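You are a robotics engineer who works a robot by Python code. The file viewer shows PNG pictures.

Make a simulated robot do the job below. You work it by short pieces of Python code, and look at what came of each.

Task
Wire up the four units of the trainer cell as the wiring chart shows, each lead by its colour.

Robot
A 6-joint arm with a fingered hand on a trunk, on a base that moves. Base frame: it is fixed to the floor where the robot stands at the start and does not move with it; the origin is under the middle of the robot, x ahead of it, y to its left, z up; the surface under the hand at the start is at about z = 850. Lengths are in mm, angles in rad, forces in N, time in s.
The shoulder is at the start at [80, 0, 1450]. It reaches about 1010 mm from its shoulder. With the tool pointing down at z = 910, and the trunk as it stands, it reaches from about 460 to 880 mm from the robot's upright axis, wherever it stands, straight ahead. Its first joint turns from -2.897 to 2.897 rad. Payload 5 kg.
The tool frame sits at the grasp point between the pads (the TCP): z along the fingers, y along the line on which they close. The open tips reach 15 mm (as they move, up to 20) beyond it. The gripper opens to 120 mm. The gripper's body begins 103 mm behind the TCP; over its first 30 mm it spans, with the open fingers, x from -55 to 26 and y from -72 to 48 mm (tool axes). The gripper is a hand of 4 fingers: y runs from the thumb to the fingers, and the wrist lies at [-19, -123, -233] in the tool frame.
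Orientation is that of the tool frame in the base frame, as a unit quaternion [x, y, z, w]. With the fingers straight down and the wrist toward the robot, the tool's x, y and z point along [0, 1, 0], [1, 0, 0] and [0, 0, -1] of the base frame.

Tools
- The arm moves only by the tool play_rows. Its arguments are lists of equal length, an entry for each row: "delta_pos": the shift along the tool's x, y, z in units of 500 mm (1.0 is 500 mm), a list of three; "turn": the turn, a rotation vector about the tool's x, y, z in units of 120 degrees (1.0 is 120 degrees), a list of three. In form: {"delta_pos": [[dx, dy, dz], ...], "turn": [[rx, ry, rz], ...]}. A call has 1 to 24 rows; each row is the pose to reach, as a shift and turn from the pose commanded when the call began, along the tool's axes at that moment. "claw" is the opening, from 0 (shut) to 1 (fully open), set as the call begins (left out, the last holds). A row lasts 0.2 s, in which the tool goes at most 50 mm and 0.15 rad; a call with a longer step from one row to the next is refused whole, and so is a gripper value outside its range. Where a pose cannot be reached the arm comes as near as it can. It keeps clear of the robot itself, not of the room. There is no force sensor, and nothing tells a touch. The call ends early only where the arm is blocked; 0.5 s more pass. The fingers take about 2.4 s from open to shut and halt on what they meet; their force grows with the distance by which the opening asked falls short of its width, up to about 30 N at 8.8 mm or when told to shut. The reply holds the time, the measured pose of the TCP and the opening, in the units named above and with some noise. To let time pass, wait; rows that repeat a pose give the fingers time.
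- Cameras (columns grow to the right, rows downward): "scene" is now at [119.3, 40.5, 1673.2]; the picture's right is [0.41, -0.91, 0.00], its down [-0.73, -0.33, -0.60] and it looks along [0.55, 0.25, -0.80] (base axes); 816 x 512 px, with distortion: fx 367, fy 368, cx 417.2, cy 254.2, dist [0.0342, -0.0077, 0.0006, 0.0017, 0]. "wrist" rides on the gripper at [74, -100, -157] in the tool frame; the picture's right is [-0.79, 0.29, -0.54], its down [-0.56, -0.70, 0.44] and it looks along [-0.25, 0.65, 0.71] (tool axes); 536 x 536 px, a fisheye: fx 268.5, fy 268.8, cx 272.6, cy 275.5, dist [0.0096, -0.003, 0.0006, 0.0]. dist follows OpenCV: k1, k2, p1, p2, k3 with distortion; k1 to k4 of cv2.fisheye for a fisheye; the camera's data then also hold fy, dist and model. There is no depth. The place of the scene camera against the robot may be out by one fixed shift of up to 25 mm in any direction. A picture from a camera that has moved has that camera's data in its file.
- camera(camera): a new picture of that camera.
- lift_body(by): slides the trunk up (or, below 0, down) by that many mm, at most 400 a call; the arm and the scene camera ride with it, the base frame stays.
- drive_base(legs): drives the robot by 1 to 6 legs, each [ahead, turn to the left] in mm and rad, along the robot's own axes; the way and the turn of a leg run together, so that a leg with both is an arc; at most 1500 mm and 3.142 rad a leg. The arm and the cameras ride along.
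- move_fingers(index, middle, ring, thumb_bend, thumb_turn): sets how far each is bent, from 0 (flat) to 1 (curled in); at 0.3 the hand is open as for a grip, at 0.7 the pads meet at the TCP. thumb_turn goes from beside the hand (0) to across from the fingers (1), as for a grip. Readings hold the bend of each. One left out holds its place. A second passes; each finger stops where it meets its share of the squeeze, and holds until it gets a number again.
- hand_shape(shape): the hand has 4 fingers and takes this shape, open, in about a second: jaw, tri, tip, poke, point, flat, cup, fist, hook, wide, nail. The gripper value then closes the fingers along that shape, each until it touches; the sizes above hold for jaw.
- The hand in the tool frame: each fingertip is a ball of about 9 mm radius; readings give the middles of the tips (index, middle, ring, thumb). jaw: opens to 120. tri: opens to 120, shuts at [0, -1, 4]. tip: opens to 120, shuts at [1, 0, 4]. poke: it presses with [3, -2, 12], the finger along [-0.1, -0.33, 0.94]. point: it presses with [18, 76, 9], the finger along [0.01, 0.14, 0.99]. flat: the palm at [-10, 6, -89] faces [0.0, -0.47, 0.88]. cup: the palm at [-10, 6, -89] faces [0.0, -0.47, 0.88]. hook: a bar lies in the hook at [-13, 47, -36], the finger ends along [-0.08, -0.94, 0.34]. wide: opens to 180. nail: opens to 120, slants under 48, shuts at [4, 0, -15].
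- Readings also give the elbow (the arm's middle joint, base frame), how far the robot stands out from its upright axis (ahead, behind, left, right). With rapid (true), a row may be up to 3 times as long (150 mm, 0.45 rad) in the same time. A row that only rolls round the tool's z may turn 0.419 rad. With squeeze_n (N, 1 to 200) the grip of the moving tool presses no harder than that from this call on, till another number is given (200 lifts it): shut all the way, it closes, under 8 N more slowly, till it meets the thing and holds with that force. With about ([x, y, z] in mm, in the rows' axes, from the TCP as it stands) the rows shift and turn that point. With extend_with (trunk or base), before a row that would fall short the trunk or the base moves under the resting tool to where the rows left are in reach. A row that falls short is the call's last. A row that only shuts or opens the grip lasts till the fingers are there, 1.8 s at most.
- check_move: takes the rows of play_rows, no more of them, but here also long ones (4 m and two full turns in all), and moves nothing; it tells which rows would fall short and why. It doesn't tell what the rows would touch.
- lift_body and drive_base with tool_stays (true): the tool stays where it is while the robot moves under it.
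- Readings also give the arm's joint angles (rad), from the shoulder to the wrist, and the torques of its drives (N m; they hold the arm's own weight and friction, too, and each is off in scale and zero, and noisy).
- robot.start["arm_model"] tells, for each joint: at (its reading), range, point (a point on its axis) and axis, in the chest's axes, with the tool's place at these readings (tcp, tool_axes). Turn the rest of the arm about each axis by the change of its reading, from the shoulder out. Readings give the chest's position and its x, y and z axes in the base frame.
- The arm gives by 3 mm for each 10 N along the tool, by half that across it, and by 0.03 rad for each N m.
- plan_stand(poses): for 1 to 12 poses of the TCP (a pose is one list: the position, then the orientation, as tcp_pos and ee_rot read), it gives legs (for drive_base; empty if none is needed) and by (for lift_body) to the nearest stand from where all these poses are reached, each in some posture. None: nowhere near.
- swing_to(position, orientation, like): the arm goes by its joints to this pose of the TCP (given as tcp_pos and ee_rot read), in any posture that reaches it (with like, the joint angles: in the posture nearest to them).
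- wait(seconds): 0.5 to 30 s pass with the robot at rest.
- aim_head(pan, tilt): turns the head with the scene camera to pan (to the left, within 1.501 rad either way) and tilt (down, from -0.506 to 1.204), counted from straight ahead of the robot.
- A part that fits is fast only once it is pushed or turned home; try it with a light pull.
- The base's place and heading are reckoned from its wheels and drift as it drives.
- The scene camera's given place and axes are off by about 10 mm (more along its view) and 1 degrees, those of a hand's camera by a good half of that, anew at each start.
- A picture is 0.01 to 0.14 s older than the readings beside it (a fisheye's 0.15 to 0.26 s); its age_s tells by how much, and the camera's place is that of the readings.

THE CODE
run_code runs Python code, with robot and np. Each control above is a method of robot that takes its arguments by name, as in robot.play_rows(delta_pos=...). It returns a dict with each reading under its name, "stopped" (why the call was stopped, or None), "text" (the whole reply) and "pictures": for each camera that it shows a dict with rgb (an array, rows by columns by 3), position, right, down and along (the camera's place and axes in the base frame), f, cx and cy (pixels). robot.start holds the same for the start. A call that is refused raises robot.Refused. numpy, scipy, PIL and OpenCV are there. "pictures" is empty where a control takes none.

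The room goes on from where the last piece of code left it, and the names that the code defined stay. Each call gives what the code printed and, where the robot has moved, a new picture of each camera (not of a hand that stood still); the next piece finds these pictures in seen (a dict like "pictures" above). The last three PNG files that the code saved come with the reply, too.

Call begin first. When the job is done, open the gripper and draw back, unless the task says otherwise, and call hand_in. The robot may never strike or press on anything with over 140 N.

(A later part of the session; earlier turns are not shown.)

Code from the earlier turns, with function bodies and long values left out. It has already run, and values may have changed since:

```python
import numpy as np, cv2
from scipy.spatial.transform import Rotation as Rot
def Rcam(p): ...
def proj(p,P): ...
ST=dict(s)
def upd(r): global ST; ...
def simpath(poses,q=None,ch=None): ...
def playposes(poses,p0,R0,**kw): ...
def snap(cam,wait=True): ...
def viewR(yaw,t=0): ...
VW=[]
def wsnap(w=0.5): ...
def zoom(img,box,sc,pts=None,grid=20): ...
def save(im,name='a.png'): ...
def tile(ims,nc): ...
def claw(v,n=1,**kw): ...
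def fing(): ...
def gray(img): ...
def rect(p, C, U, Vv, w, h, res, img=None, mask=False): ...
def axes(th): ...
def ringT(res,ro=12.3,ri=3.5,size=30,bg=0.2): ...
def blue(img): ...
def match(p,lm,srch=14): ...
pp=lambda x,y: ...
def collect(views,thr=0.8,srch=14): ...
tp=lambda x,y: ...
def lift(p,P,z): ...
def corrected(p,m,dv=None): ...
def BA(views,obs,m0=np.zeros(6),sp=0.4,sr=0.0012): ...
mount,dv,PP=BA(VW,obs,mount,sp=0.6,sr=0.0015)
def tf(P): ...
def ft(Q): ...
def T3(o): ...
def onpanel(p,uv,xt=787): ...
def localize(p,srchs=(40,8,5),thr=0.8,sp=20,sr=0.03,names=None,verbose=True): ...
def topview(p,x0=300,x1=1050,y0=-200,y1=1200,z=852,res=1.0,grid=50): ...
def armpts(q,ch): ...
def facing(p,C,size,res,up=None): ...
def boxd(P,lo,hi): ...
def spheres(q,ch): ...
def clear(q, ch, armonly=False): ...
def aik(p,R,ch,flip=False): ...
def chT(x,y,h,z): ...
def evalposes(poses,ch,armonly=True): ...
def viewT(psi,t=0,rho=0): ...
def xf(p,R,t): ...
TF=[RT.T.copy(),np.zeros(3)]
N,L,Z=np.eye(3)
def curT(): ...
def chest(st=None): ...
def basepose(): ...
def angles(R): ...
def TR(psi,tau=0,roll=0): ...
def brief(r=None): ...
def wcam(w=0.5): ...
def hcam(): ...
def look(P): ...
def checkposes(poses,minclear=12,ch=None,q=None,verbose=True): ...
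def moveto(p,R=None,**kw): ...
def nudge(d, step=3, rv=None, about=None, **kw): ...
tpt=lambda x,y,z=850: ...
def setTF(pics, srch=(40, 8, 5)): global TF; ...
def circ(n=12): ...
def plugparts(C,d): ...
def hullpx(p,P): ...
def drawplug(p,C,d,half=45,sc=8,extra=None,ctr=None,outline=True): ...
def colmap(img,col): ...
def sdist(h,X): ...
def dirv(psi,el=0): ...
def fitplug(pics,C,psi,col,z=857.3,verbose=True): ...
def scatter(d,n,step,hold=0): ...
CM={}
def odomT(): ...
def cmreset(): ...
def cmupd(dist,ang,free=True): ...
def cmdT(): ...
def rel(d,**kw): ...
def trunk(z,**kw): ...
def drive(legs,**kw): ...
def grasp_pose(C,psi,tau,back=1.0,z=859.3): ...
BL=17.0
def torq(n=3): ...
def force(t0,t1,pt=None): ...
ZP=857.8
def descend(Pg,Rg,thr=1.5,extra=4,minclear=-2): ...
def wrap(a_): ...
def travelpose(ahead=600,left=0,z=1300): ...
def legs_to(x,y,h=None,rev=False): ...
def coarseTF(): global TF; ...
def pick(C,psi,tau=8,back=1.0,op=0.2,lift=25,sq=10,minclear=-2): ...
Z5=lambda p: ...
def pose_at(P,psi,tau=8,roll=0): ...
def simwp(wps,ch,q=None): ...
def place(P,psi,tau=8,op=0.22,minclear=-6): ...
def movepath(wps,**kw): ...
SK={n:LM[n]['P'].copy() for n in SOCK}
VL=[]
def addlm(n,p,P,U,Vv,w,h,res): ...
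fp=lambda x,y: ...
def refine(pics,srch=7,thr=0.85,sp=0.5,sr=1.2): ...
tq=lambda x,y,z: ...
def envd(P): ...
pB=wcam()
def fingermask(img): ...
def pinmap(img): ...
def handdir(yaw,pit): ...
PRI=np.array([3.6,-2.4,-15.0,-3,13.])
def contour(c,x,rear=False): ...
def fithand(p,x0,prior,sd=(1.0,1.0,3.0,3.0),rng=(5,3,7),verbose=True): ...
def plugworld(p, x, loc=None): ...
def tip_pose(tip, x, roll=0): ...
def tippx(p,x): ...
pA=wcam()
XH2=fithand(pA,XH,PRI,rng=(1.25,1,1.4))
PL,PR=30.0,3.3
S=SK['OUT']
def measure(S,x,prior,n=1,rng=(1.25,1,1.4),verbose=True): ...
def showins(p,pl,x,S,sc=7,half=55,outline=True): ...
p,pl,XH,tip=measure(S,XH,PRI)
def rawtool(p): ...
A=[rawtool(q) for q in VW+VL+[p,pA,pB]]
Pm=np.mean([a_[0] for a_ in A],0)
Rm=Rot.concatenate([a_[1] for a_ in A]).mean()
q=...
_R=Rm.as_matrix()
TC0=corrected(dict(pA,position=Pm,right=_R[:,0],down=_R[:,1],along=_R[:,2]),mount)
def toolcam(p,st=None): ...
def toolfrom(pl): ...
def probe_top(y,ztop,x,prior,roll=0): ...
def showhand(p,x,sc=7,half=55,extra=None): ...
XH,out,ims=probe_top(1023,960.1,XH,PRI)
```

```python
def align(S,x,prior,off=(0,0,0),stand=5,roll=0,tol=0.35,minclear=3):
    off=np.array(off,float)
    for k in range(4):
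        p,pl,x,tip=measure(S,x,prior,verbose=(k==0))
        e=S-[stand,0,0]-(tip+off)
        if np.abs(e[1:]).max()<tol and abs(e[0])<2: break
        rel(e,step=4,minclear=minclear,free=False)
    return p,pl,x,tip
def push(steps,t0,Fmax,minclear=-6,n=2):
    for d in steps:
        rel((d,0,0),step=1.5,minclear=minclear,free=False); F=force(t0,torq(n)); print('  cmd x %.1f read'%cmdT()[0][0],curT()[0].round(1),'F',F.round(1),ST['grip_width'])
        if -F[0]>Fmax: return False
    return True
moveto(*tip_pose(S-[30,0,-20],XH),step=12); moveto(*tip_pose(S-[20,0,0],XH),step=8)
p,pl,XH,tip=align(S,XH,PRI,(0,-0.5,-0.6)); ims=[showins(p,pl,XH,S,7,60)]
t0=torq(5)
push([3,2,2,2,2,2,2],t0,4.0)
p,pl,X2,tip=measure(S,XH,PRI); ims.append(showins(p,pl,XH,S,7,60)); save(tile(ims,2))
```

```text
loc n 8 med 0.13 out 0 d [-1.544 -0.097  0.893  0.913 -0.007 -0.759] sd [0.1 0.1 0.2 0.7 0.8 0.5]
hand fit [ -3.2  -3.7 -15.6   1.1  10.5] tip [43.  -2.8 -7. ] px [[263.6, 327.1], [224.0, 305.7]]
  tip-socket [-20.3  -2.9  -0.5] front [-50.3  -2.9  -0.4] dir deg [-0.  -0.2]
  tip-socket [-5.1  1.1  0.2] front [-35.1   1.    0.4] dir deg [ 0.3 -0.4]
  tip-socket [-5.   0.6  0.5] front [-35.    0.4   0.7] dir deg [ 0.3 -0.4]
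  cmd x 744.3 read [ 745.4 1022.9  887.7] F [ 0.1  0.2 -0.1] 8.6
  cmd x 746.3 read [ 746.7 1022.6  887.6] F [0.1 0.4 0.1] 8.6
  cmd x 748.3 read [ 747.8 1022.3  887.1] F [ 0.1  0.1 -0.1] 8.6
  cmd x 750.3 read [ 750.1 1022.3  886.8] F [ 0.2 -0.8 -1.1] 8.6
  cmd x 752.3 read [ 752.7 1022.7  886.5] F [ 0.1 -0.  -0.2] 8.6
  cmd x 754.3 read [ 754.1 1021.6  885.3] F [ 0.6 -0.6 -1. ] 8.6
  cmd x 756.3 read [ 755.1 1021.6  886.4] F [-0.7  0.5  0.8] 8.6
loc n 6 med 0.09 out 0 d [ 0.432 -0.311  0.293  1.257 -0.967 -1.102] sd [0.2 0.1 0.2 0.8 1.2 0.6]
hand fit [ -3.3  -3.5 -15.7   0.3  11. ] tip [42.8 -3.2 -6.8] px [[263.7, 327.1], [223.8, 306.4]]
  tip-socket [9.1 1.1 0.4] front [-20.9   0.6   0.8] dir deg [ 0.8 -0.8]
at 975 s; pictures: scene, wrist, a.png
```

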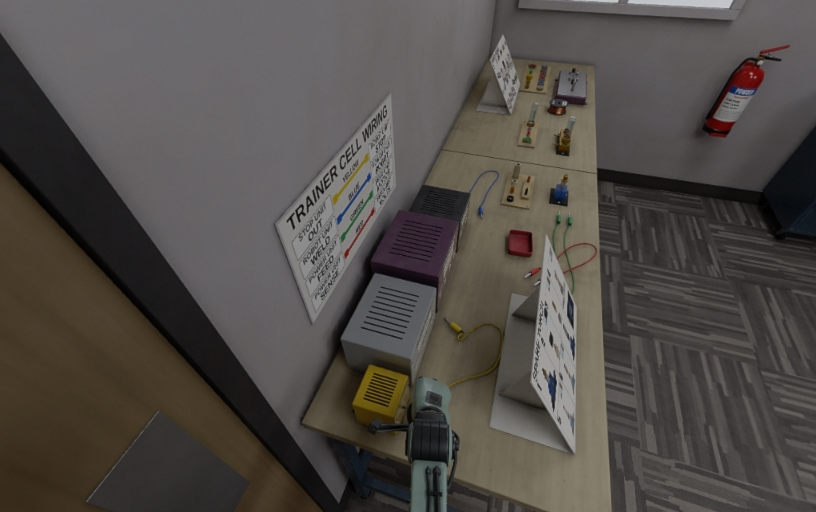

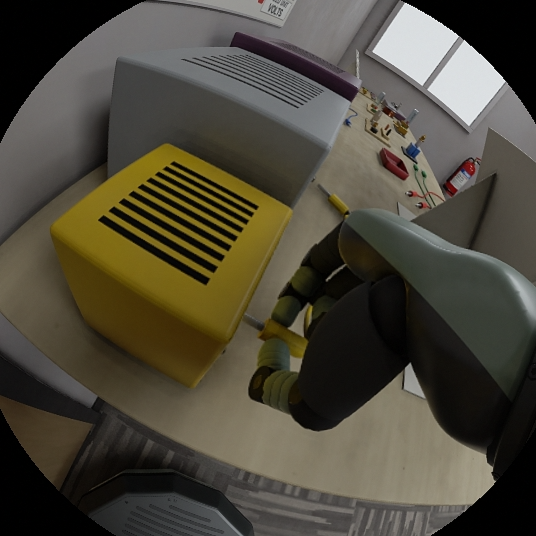

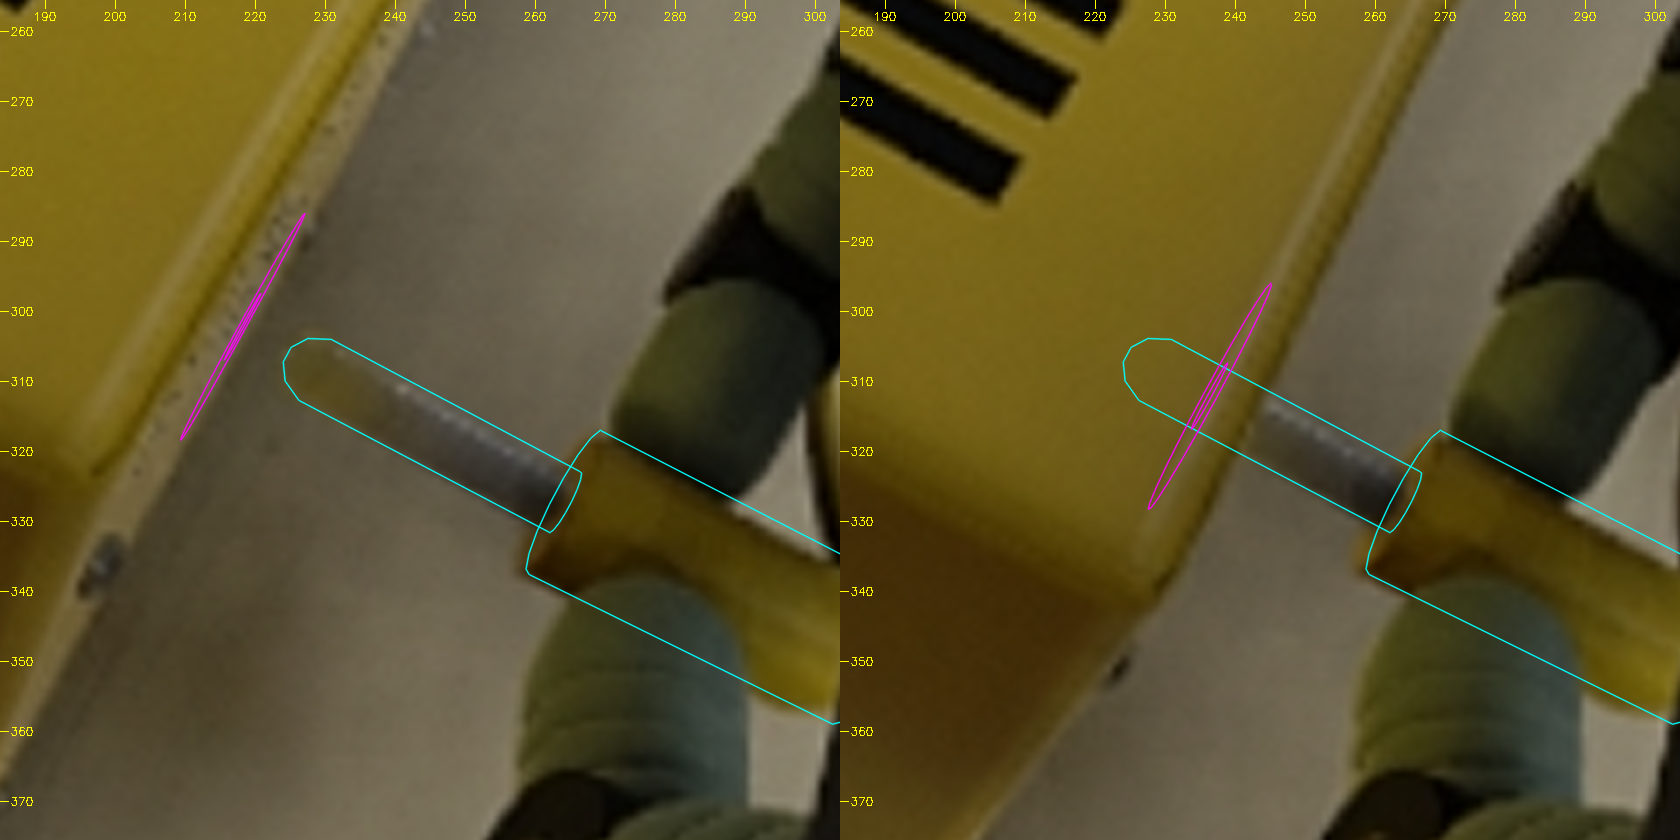

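```python
push([2]*8,t0,7.0)
def peek(S,x,sc=7,half=60):
    p=wcam(); pl=localize(p,(4,3),sp=1.0,sr=0.002) or p; f_,tip,d=plugworld(p,x,pl); print('  model front',(f_-S).round(1),'tool',toolfrom(pl)[0].round(1))
    return showins(p,pl,x,S,sc,half)
save(peek(S,XH,8))
```

```text
cmd x 758.3 read [ 758.9 1022.7  887. ] F [-1.7 -0.3 -0.5] 9.5
  cmd x 760.3 read [ 760.1 1022.5  887.5] F [-2.9 -1.1 -0.7] 8.6
  cmd x 762.3 read [ 761.6 1022.4  887.8] F [-2.5 -0.4  0.3] 8.6
  cmd x 764.3 read [ 763.1 1022.5  887.6] F [-2.6 -0.6 -0.1] 8.6
  cmd x 766.3 read [ 766.2 1022.   886.6] F [-4.5 -1.7 -0.3] 9.1
  cmd x 768.3 read [ 768.6 1022.1  887.1] F [-7.2 -0.6  1.1] 9.0
loc n 7 med 0.16 out 0 d [-1.536 -0.091  0.051  0.512 -1.277 -0.849] sd [0.1 0.1 0.2 0.7 1.  0.5]
  model front [-10.    0.4   1.2] tool [ 766.5 1020.4  886.6]
at 983 s; pictures: scene, wrist, a.png
```

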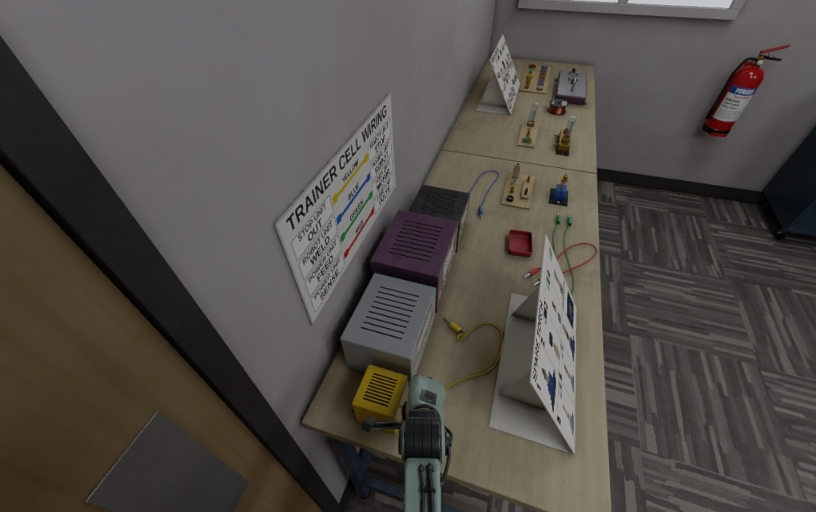

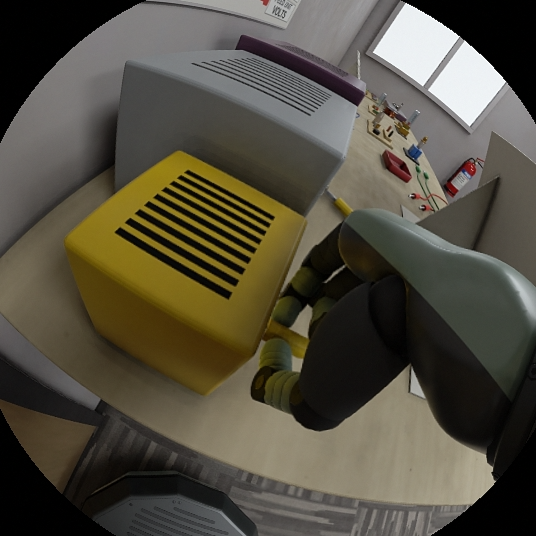

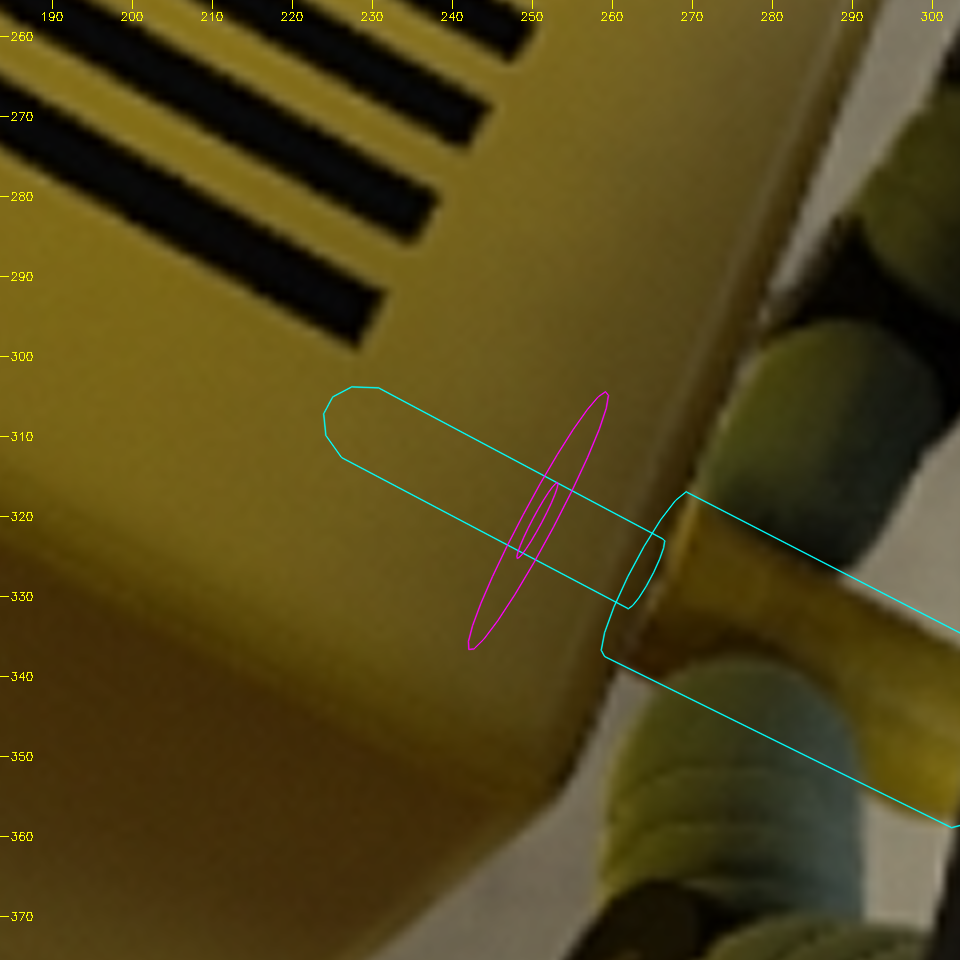

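```python
rel((-3.5,0,0),step=1.5,minclear=-6,free=False); print(force(t0,torq(3)))
claw(0.21,n=3); upd(robot.wait(seconds=0.6)); fing()
def fitsock(pl,S,col,x0=-10):
    # depth of a seated plug: slide the body along the socket axis to fit its colour
    best=[]
    I=np.log(pl['rgb'].astype(np.float32)+8); I=np.dstack([I.mean(2),2*(I[...,2]-I[...,0]),2*(I[...,1]-I[...,0])])
    return None
def sockview(pl,S,half=40,res=0.12):
    # picture rectified onto the plane through the socket axis that faces the camera; columns: mm out from the panel
    v=S-pl['position']; v[0]=0; v/=np.linalg.norm(v); e=np.cross(N,v)
    im=rect(pl,S-N*25,-N,e,80,44,res).copy()
    for k in range(-10,65,5):
        X=int((k+15)/res); cv2.line(im,(X,0),(X,25 if k%10 else 40),(0,255,255),1); cv2.putText(im,str(k),(X+2,14),0,0.45,(0,255,255),1)
        cv2.line(im,(X,im.shape[0]-20),(X,im.shape[0]),(0,255,255),1)
    X=int(15/res); cv2.line(im,(X,0),(X,im.shape[0]),(255,0,255),1)
    return im
rel((0,0,32),step=5,minclear=-6); rel((-50,0,0),step=10,minclear=-6)
p=wcam(); pl=localize(p,(4,3),sp=1.0,sr=0.002); save(np.clip(sockview(pl,S)*1.5,0,255).astype(np.uint8))
```

```text
[-1.475 -0.282  0.262]
nail 26.0 [0.72, 0.93, 0.95, 0.48, 1.0] [[4.2, 22.8, -15.2], [-11.3, -3.7, -56.0], [-32.5, -7.9, -65.2], [2.8, -22.6, -17.5]]
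loc n 9 med 0.2 out 0 d [-0.217 -0.474 -0.295  0.199 -0.928 -0.34 ] sd [0.1 0.1 0.3 1.  0.9 0.5]
at 991 s; pictures: scene, wrist, a.png
```

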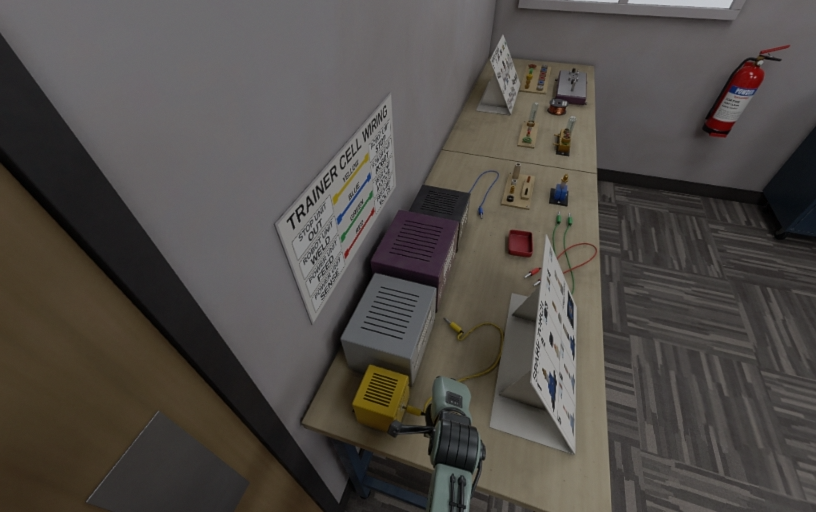

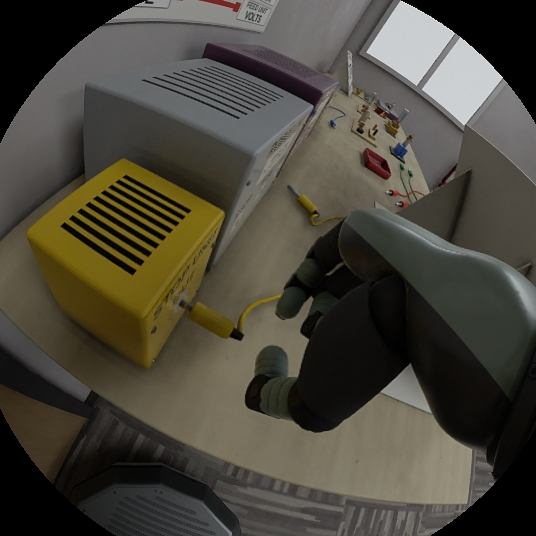

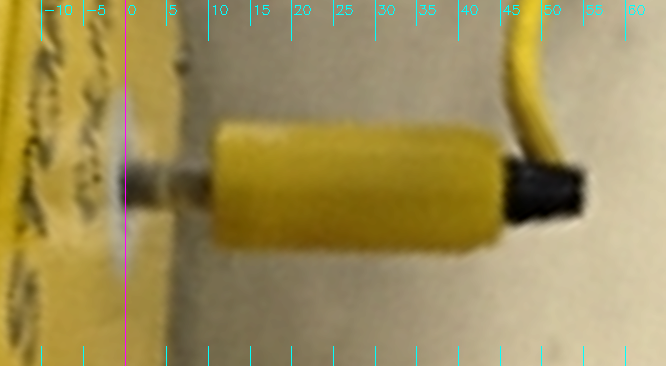

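```python
def syncCM(pl):
    # shift my frame so that the commanded pose agrees with the located camera
    global TF
    e=toolfrom(pl)[0]-cmdT()[0]; CM['p']=CM['p']+TF[0].T@e; CM['v']=0.01; return e
def regrip(S,out,tau=15,roll=0,sq=20):
    Pg,Rg=pose_at(S-[out,0,0],0,tau,roll); Pg=Pg+Rg@np.array([0,2.2,0]); up=-Rg[:,2]; up=up-N*(up@N); up/=np.linalg.norm(up)
    moveto(Pg+up*30-N*10,Rg,step=10,minclear=-3,free=False)
    p=wcam(); pl=localize(p,(4,3),sp=1.0,sr=0.002); print('  sync',syncCM(pl).round(1))
    movepath([(Pg+up*22,Rg),(Pg,Rg)],step=4,minclear=-3,free=False)
    claw(0,n=3,squeeze_n=5); upd(robot.wait(seconds=0.8)); claw(0,n=2,squeeze_n=sq); upd(robot.wait(seconds=0.5)); fing()
regrip(S,35)
t0=torq(5)
def gapview(S):
    p=wcam(); pl=localize(p,(4,3),sp=1.0,sr=0.002,verbose=False) or p; print('  tool',toolfrom(pl)[0].round(1),'cmd',cmdT()[0].round(1)); return np.clip(sockview(pl,S)*1.7,0,255).astype(np.uint8)
ims=[gapview(S)]
for k in range(3):
    ok=push([2,2,2],t0,15.0); ims.append(gapview(S))
    if not ok: break
save(tile(ims,2))
```

```text
loc n 7 med 0.11 out 0 d [-0.652  0.207  0.395  0.075 -1.198  0.498] sd [0.2 0.1 0.3 0.8 0.9 0.5]
  sync [-1.1 -1.8 -0.7]
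nail 8.8 [0.74, 1.0, 1.0, 0.48, 1.0] [[5.9, 11.7, -14.7], [-11.5, -3.1, -69.4], [-33.5, -5.3, -77.2], [3.3, -17.0, -17.0]]
  tool [ 753.8 1020.6  883.2] cmd [ 752.2 1021.3  884.1]
  cmd x 754.2 read [ 755.3 1023.   883.1] F [-2.3  0.8  1.1] 8.8
  cmd x 756.2 read [ 755.9 1022.2  883.7] F [-7.8  0.9  0.5] 8.8
  cmd x 758.2 read [ 756.  1023.1  882.5] F [-9.5 -0.2 -0.4] 8.9
  tool [ 755.7 1020.7  882.8] cmd [ 758.2 1021.3  884.1]
  cmd x 760.2 read [ 760.  1021.7  882.8] F [-7.8  0.2 -0.5] 8.9
  cmd x 762.2 read [ 761.2 1022.2  882.5] F [-8.2  0.3  0.7] 8.9
  cmd x 764.2 read [ 762.9 1022.9  883.1] F [-9.5 -0.6 -0.4] 8.8
  tool [ 762.  1021.3  883.5] cmd [ 764.2 1021.3  884.1]
  cmd x 766.2 read [ 764.5 1023.6  884.2] F [-7.9 -1.3 -1. ] 8.8
  cmd x 768.2 read [ 765.  1022.8  883.8] F [-7.5 -0.6 -0.6] 8.8
  cmd x 770.2 read [ 765.6 1022.6  885. ] F [-11.5  -1.5  -3.3] 8.7
  tool [ 766.1 1021.2  884.1] cmd [ 770.2 1021.3  884.1]
at 1014 s; pictures: scene, wrist, a.png
```

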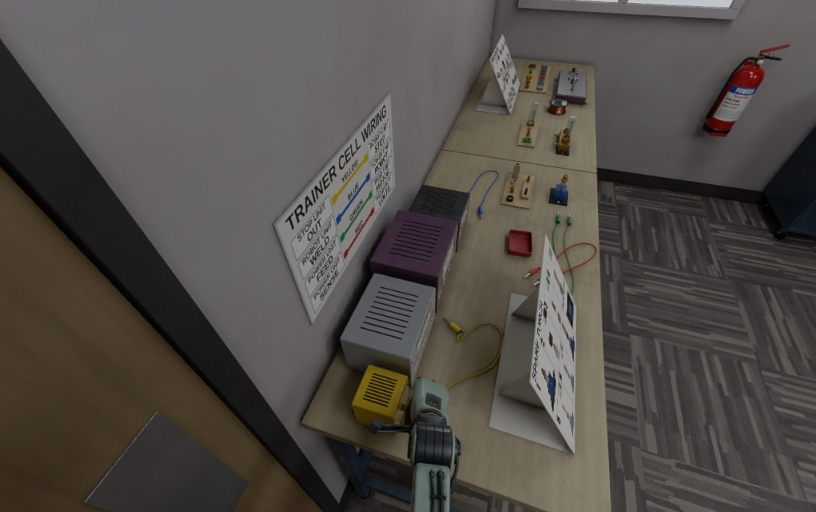

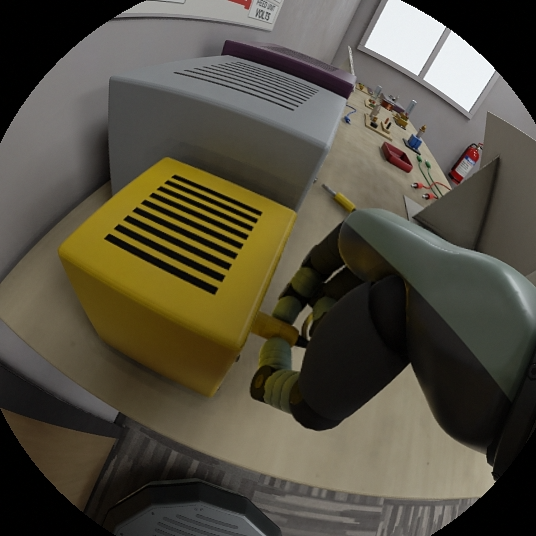

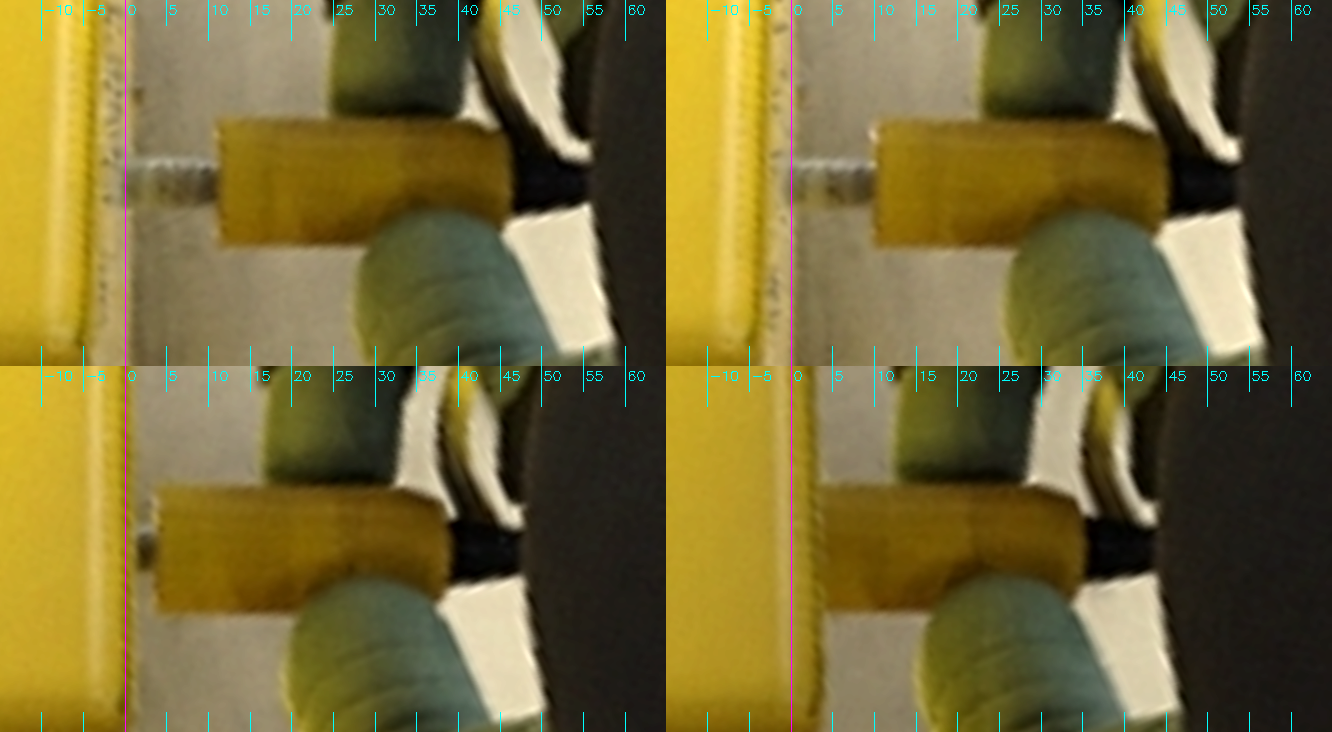

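```python
push([1.5],t0,15.0); ims=[gapview(S)]
def unload(t0,target=0.0,minclear=-6):
    for k in range(10):
        F=force(t0,torq(3))
        if F[0]>target-1.0: break
        rel((-min(2.0,max(0.7,(target-F[0])*0.35)),0,0),step=1.5,minclear=minclear,free=False)
    print('  unloaded to',F.round(1))
def release(S,roll=0,op=0.21,back=45):
    claw(op,n=3); upd(robot.wait(seconds=0.6))
    up=-cmdT()[1][:,2]; up=up-N*(up@N); up/=np.linalg.norm(up)
    rel(up*32-N*4,step=5,minclear=-6,free=False); rel((-back,0,0),step=10,minclear=-6,free=False)
unload(t0,3.0); ims.append(gapview(S)); rel((1,0,0),step=1,minclear=-6,free=False)
release(S); ims.append(gapview(S)); save(tile(ims,2)); brief()
```

```text
cmd x 771.7 read [ 765.8 1022.2  884.5] F [-13.4  -0.3  -2.2] 9.9
  tool [ 766.3 1020.9  883.6] cmd [ 771.7 1021.3  884.1]
  unloaded to [ 2.2  2.  -2.8]
  tool [ 762.7 1019.9  883.3] cmd [ 763.  1021.3  884.1]
  tool [ 716.6 1020.1  917.4] cmd [ 715.  1021.3  916.1]
t 1032.2 tcp [ 716.5 1023.1  917.3] psi,tau,roll [-0.  15.2  0.1] q [-0.031, -0.286, 0.0, 1.927, 0.225, -0.983, 0.065] grip 26.7 base [ 627.9  1487.79   -1.57 1555.05]
at 1032 s; pictures: scene, wrist, a.png
```

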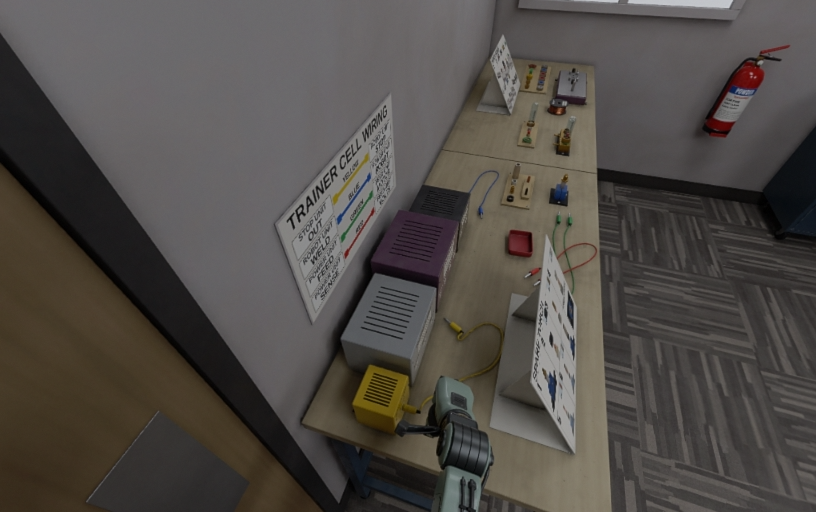

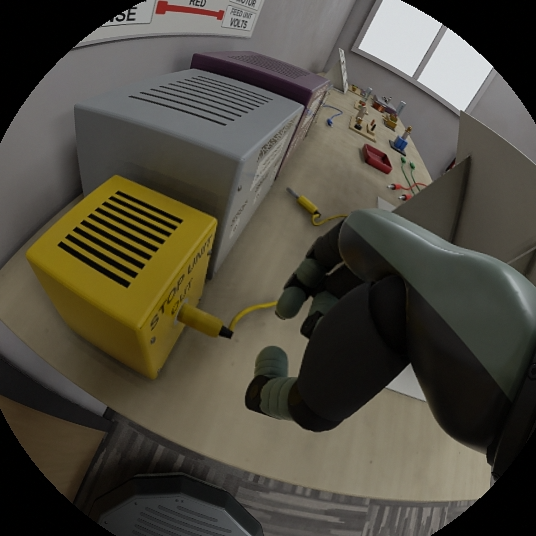

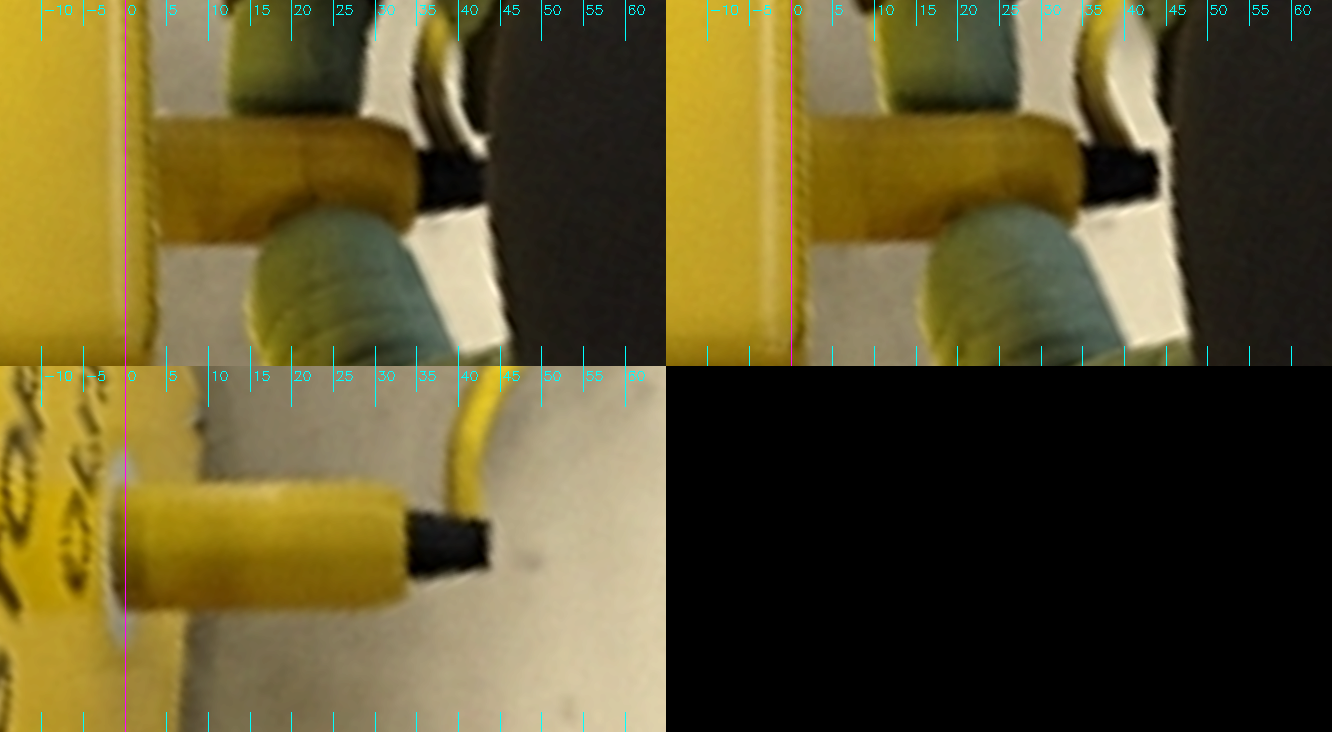

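```python
movepath([pose_at((700,1000,1000),0,10),pose_at((690,820,1120),0,8,-5)],step=25); trunk(1400)
moveto(*pose_at((670,715,925),-10,13),step=15); pA=wcam(); pl=localize(pA,(4,3),sp=1.0,sr=0.002); brief()
save(topview(pA,560,800,560,900,854,0.3))
```

```text
loc n 10 med 0.13 out 1 d [0.751 0.705 1.828 0.834 2.357 0.391] sd [0.2 0.2 0.2 0.7 1.2 0.6]
t 1040.9 tcp [671.1 717.2 909.2] psi,tau,roll [-9.9 13.   0.4] q [0.019, 0.489, 0.0, 1.408, 0.091, -1.229, 0.234] grip 26.7 base [ 627.32 1488.19   -1.57 1402.45]
at 1041 s; pictures: scene, wrist, a.png
```

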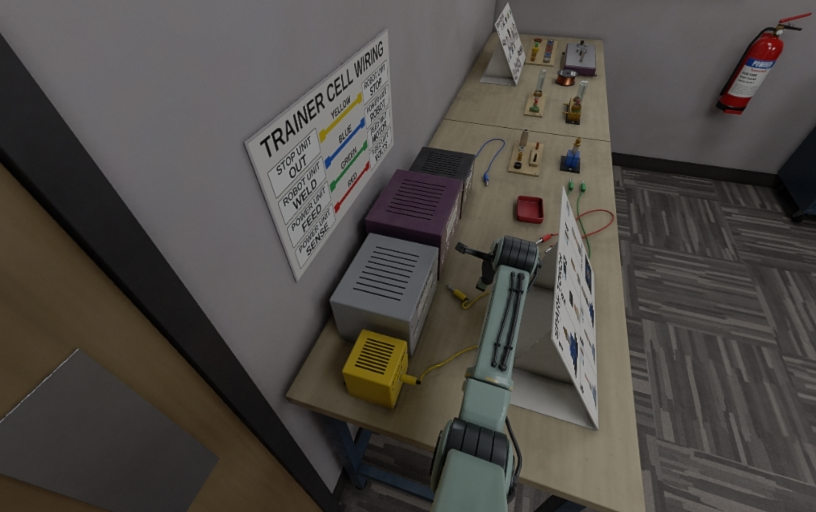

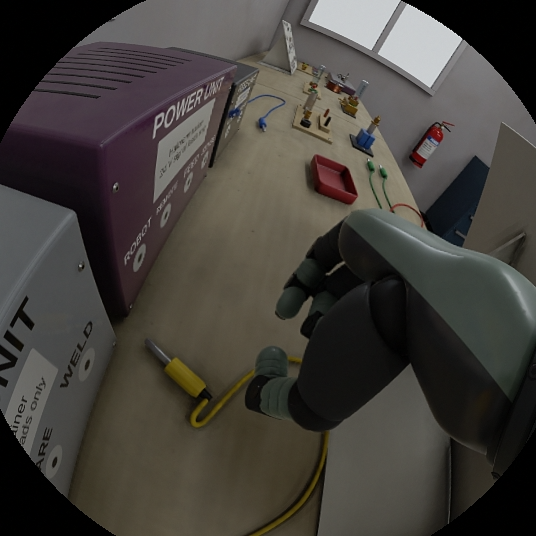

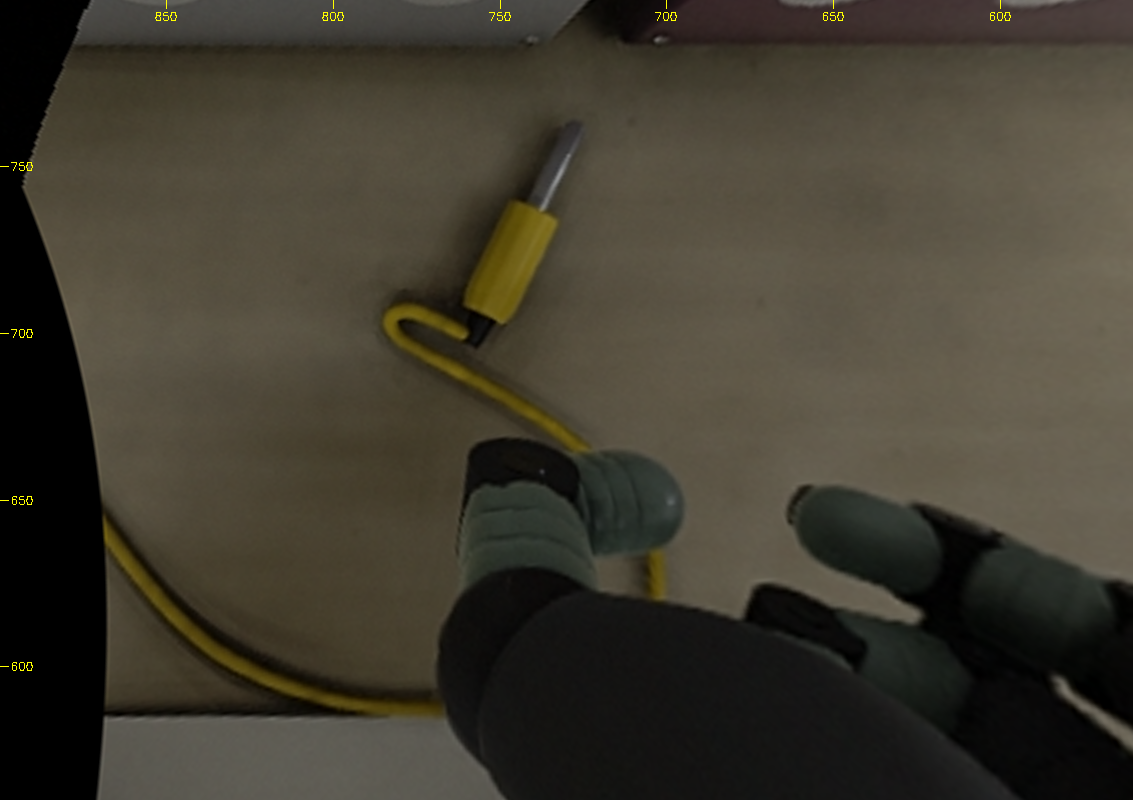

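```python
C2,p2=fitplug([pA],(721,748),-25,'y',z=ZP)
print(evalposes([grasp_pose(C2,-7,16,back=0,z=858)],chest(),False)[:2])
claw(0.22,n=2)
pick(C2,-7,16,back=0,op=0.22,lift=10,sq=6)
movepath([pose_at((700,790,868),8,16)],step=8,minclear=0)
place((700,790),8,16)
moveto(*pose_at((680,785,920),0,14),step=15); pA=wcam(); 
C2,p2=fitplug([pA],(700,790),0,'y',z=ZP)
save(topview(pA,560,800,620,960,854,0.3))
```

```text
plug y [721.1 748.7 -26.4] rms 0.13
((6.8, 'table', 'hand8'), np.float64(0.9429861344537414))
  touch: ball z 859.9 F [-0.   0.9  5.5] xy err [-1.7  0.1]
nail 9.0 [0.74, 0.98, 1.0, 0.48, 1.0] [[5.5, 12.6, -14.4], [-11.1, -4.3, -64.6], [-33.6, -6.1, -74.7], [2.0, -17.6, -17.0]]
  down at ball z 859.9 [ 0.2 -0.3  1.8]
check BAD (2.0, 'sign', 'wrist') margin 0.69 jump 0.07 [ 0.05  0.34  0.    1.62  0.23 -1.32  0.05]
Traceback (most recent call last):
  File "code89", line 8, in <module>
    moveto(*pose_at((680,785,920),0,14),step=15); pA=wcam();
    ~~~~~~^^^^^^^^^^^^^^^^^^^^^^^^^^^^^^^^^^^^^^
  File "code24", line 53, in moveto
    def moveto(p,R=None,**kw): return movepath([(p,R)],**kw)
                                      ~~~~~~~~^^^^^^^^^^^^^^
  File "code58", line 5, in movepath
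    if not ok and not kw.get('dry'): raise RuntimeError('move not done')
                                     ^^^^^^^^^^^^^^^^^^^^^^^^^^^^^^^^^^^
RuntimeError: move not done
at 1068 s; pictures: scene, wrist, pick.png
```

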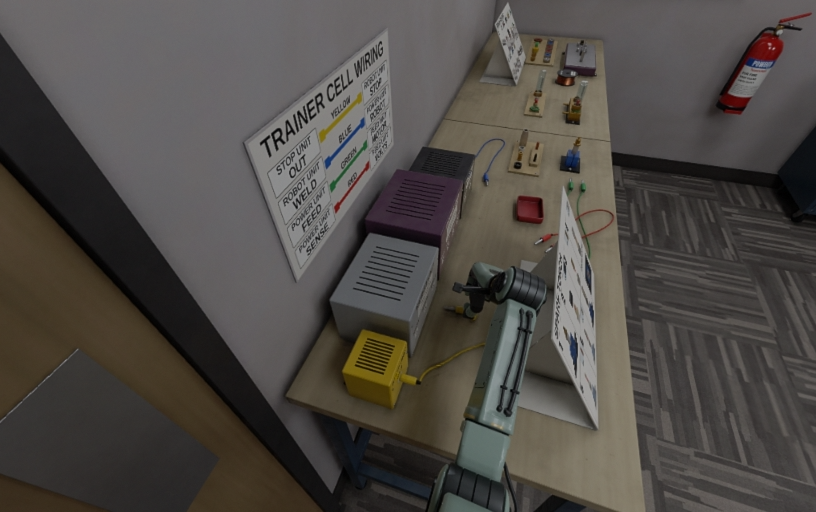

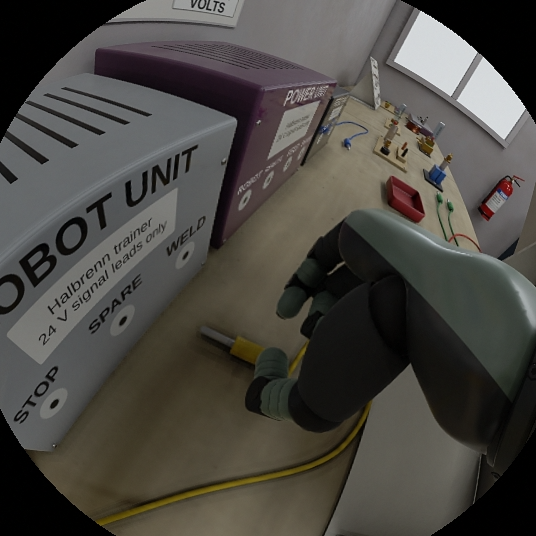

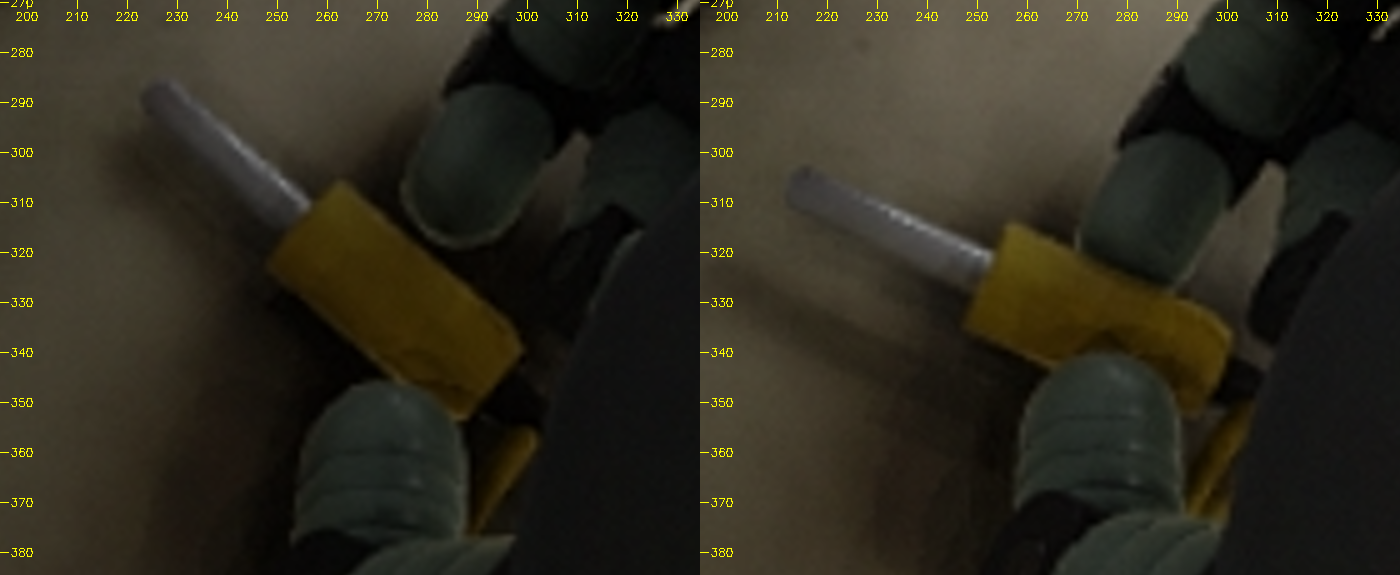

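```python
print(clear(np.array(ST['joint angles']),chest(),True))
def clear(q,ch,armonly=False):
    S_,R,Nn=spheres(q,ch)
    if armonly: S_,R=S_[:25],R[:25]
    best=(1e9,); ishand=np.array([n.startswith('hand') and n not in('hand15','hand16') for n in Nn[:len(R)]])
    for k,d in envd(S_).items():
        d=d-R
        if k in('sign','prop','wall','nozzle','torch'): d=d-12
        elif k!='table': d=d-np.where(ishand,0,6)
        i=np.argmin(d)
        if d[i]<best[0]: best=(round(float(d[i]),1),k,Nn[i])
    return best
moveto(*pose_at((712,770,915),0,11),step=10,minclear=-12); pA=wcam(); pl=localize(pA,(4,3),sp=1.0,sr=0.002)
C2,p2=fitplug([pA],(700,790),5,'y',z=ZP)
save(topview(pA,560,800,620,960,854,0.3))
h=hcam(); hl=localize(h,(40,8,5),thr=0.7)
SGP=np.array([[543.3,568.7,1113.2],[542.6,989.8,1112.8],[392.4,568.9,852.7],[583.4,569.7,852],[583.6,990,852],[392.4,990,852.7]])
save(zoom(hl['rgb'],(480,170,640,450),4,proj(hl,SGP)),'b.png')
```

```text
(-1.2, 'sign', 'wrist')
loc n 5 med 0.13 out 0 d [0.401 0.714 0.608 1.768 3.229 0.78 ] sd [0.2 0.1 0.2 0.9 1.2 0.9]
plug y [705.8 792.7   7.9] rms 0.54
loc n 27 med 0.16 out 0 d [ -4.205 -19.156  -0.035  -0.376  -0.977   1.086] sd [0.7 0.4 0.5 0.5 0.8 0.6]
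at 1070 s; pictures: scene, wrist, a.png, b.png
```

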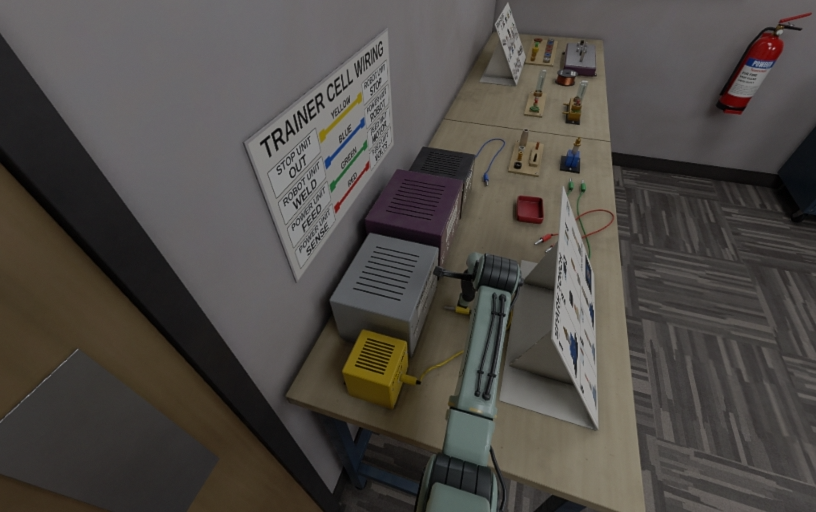

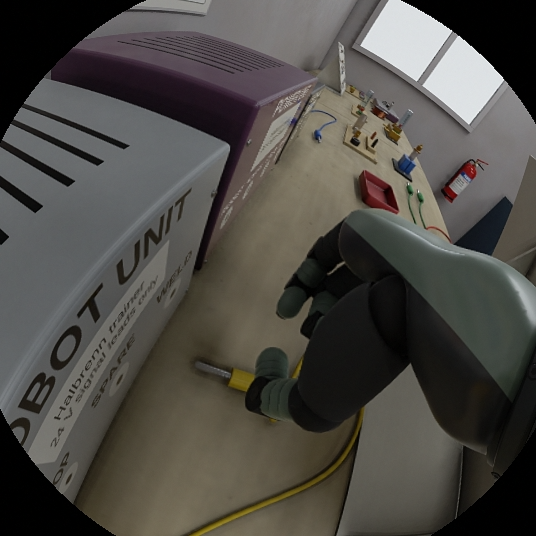

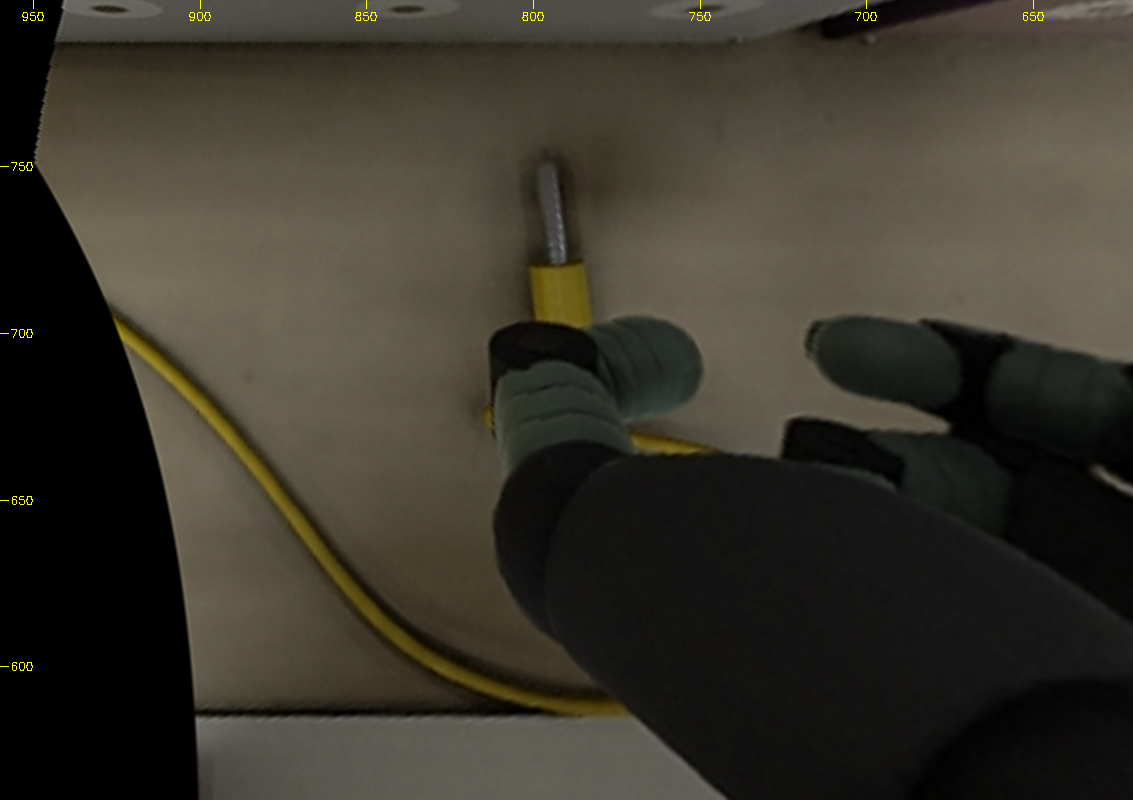

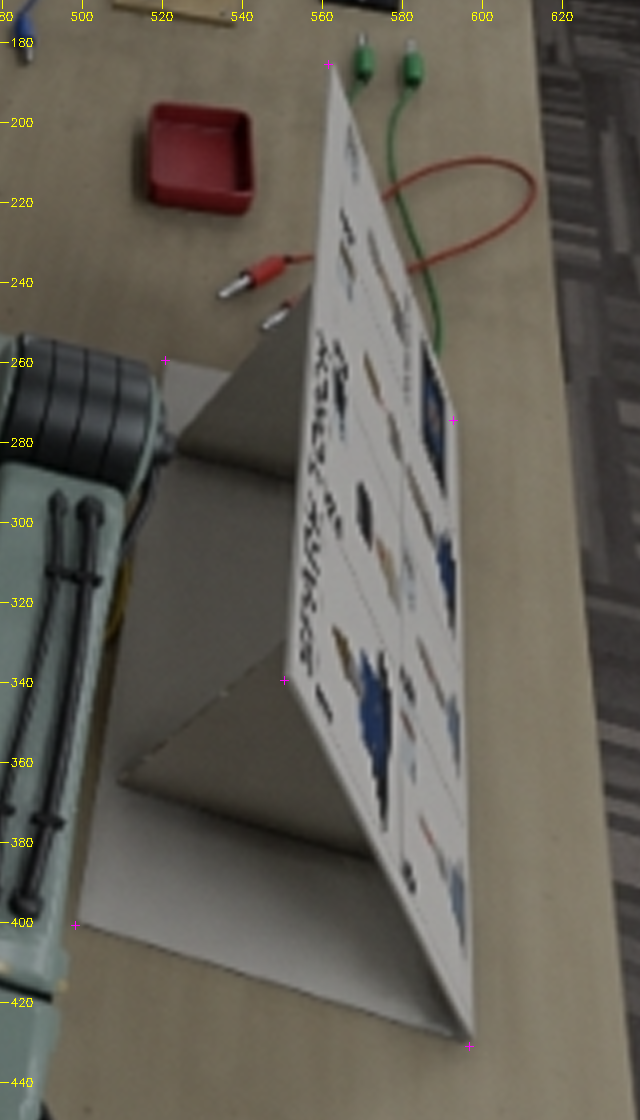

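```python
C2=np.array([704,790.3,ZP])
pick(C2,1,13,back=4,op=0.21,lift=15)
S=SK['STOP']
movepath([pose_at((715,830,900),0,13),pose_at((715,913,900),0,13)],step=10,minclear=5)
trunk(1500,tool_stays=True)
pA=wcam(); fing(); PRI=np.array([3.6,-2.6,-15.2,-1,13.])
XH=fithand(pA,[7.5,-2.6,-14.5,-1,13],PRI); save(showhand(pA,XH,8,55)); brief()
```

```text
touch: ball z 859.9 F [0.2 0.9 3.1] xy err [ 0.1 -0.5]
nail 8.9 [0.74, 1.0, 1.0, 0.48, 1.0] [[5.5, 12.5, -13.5], [-11.3, -3.2, -67.1], [-32.9, -6.2, -75.7], [3.0, -17.6, -17.4]]
nail 9.0 [0.74, 0.99, 1.0, 0.48, 1.0] [[5.2, 12.4, -14.3], [-11.3, -3.2, -67.1], [-32.9, -6.2, -75.7], [4.0, -17.8, -15.6]]
hand fit [  9.3  -4.6 -13.1  -7.   15.2] tip [ 54.3 -10.1  -0.8] px [[244.8, 323.3], [201.5, 307.9]]
t 1090.2 tcp [715.  913.3 882.6] psi,tau,roll [ 0.4 13.3 -0. ] q [-0.03, -0.019, 0.0, 1.742, 0.192, -1.065, 0.072] grip 9.0 base [ 627.54 1488.42   -1.57 1500.45]
at 1090 s; pictures: scene, wrist, pick.png, a.png
```

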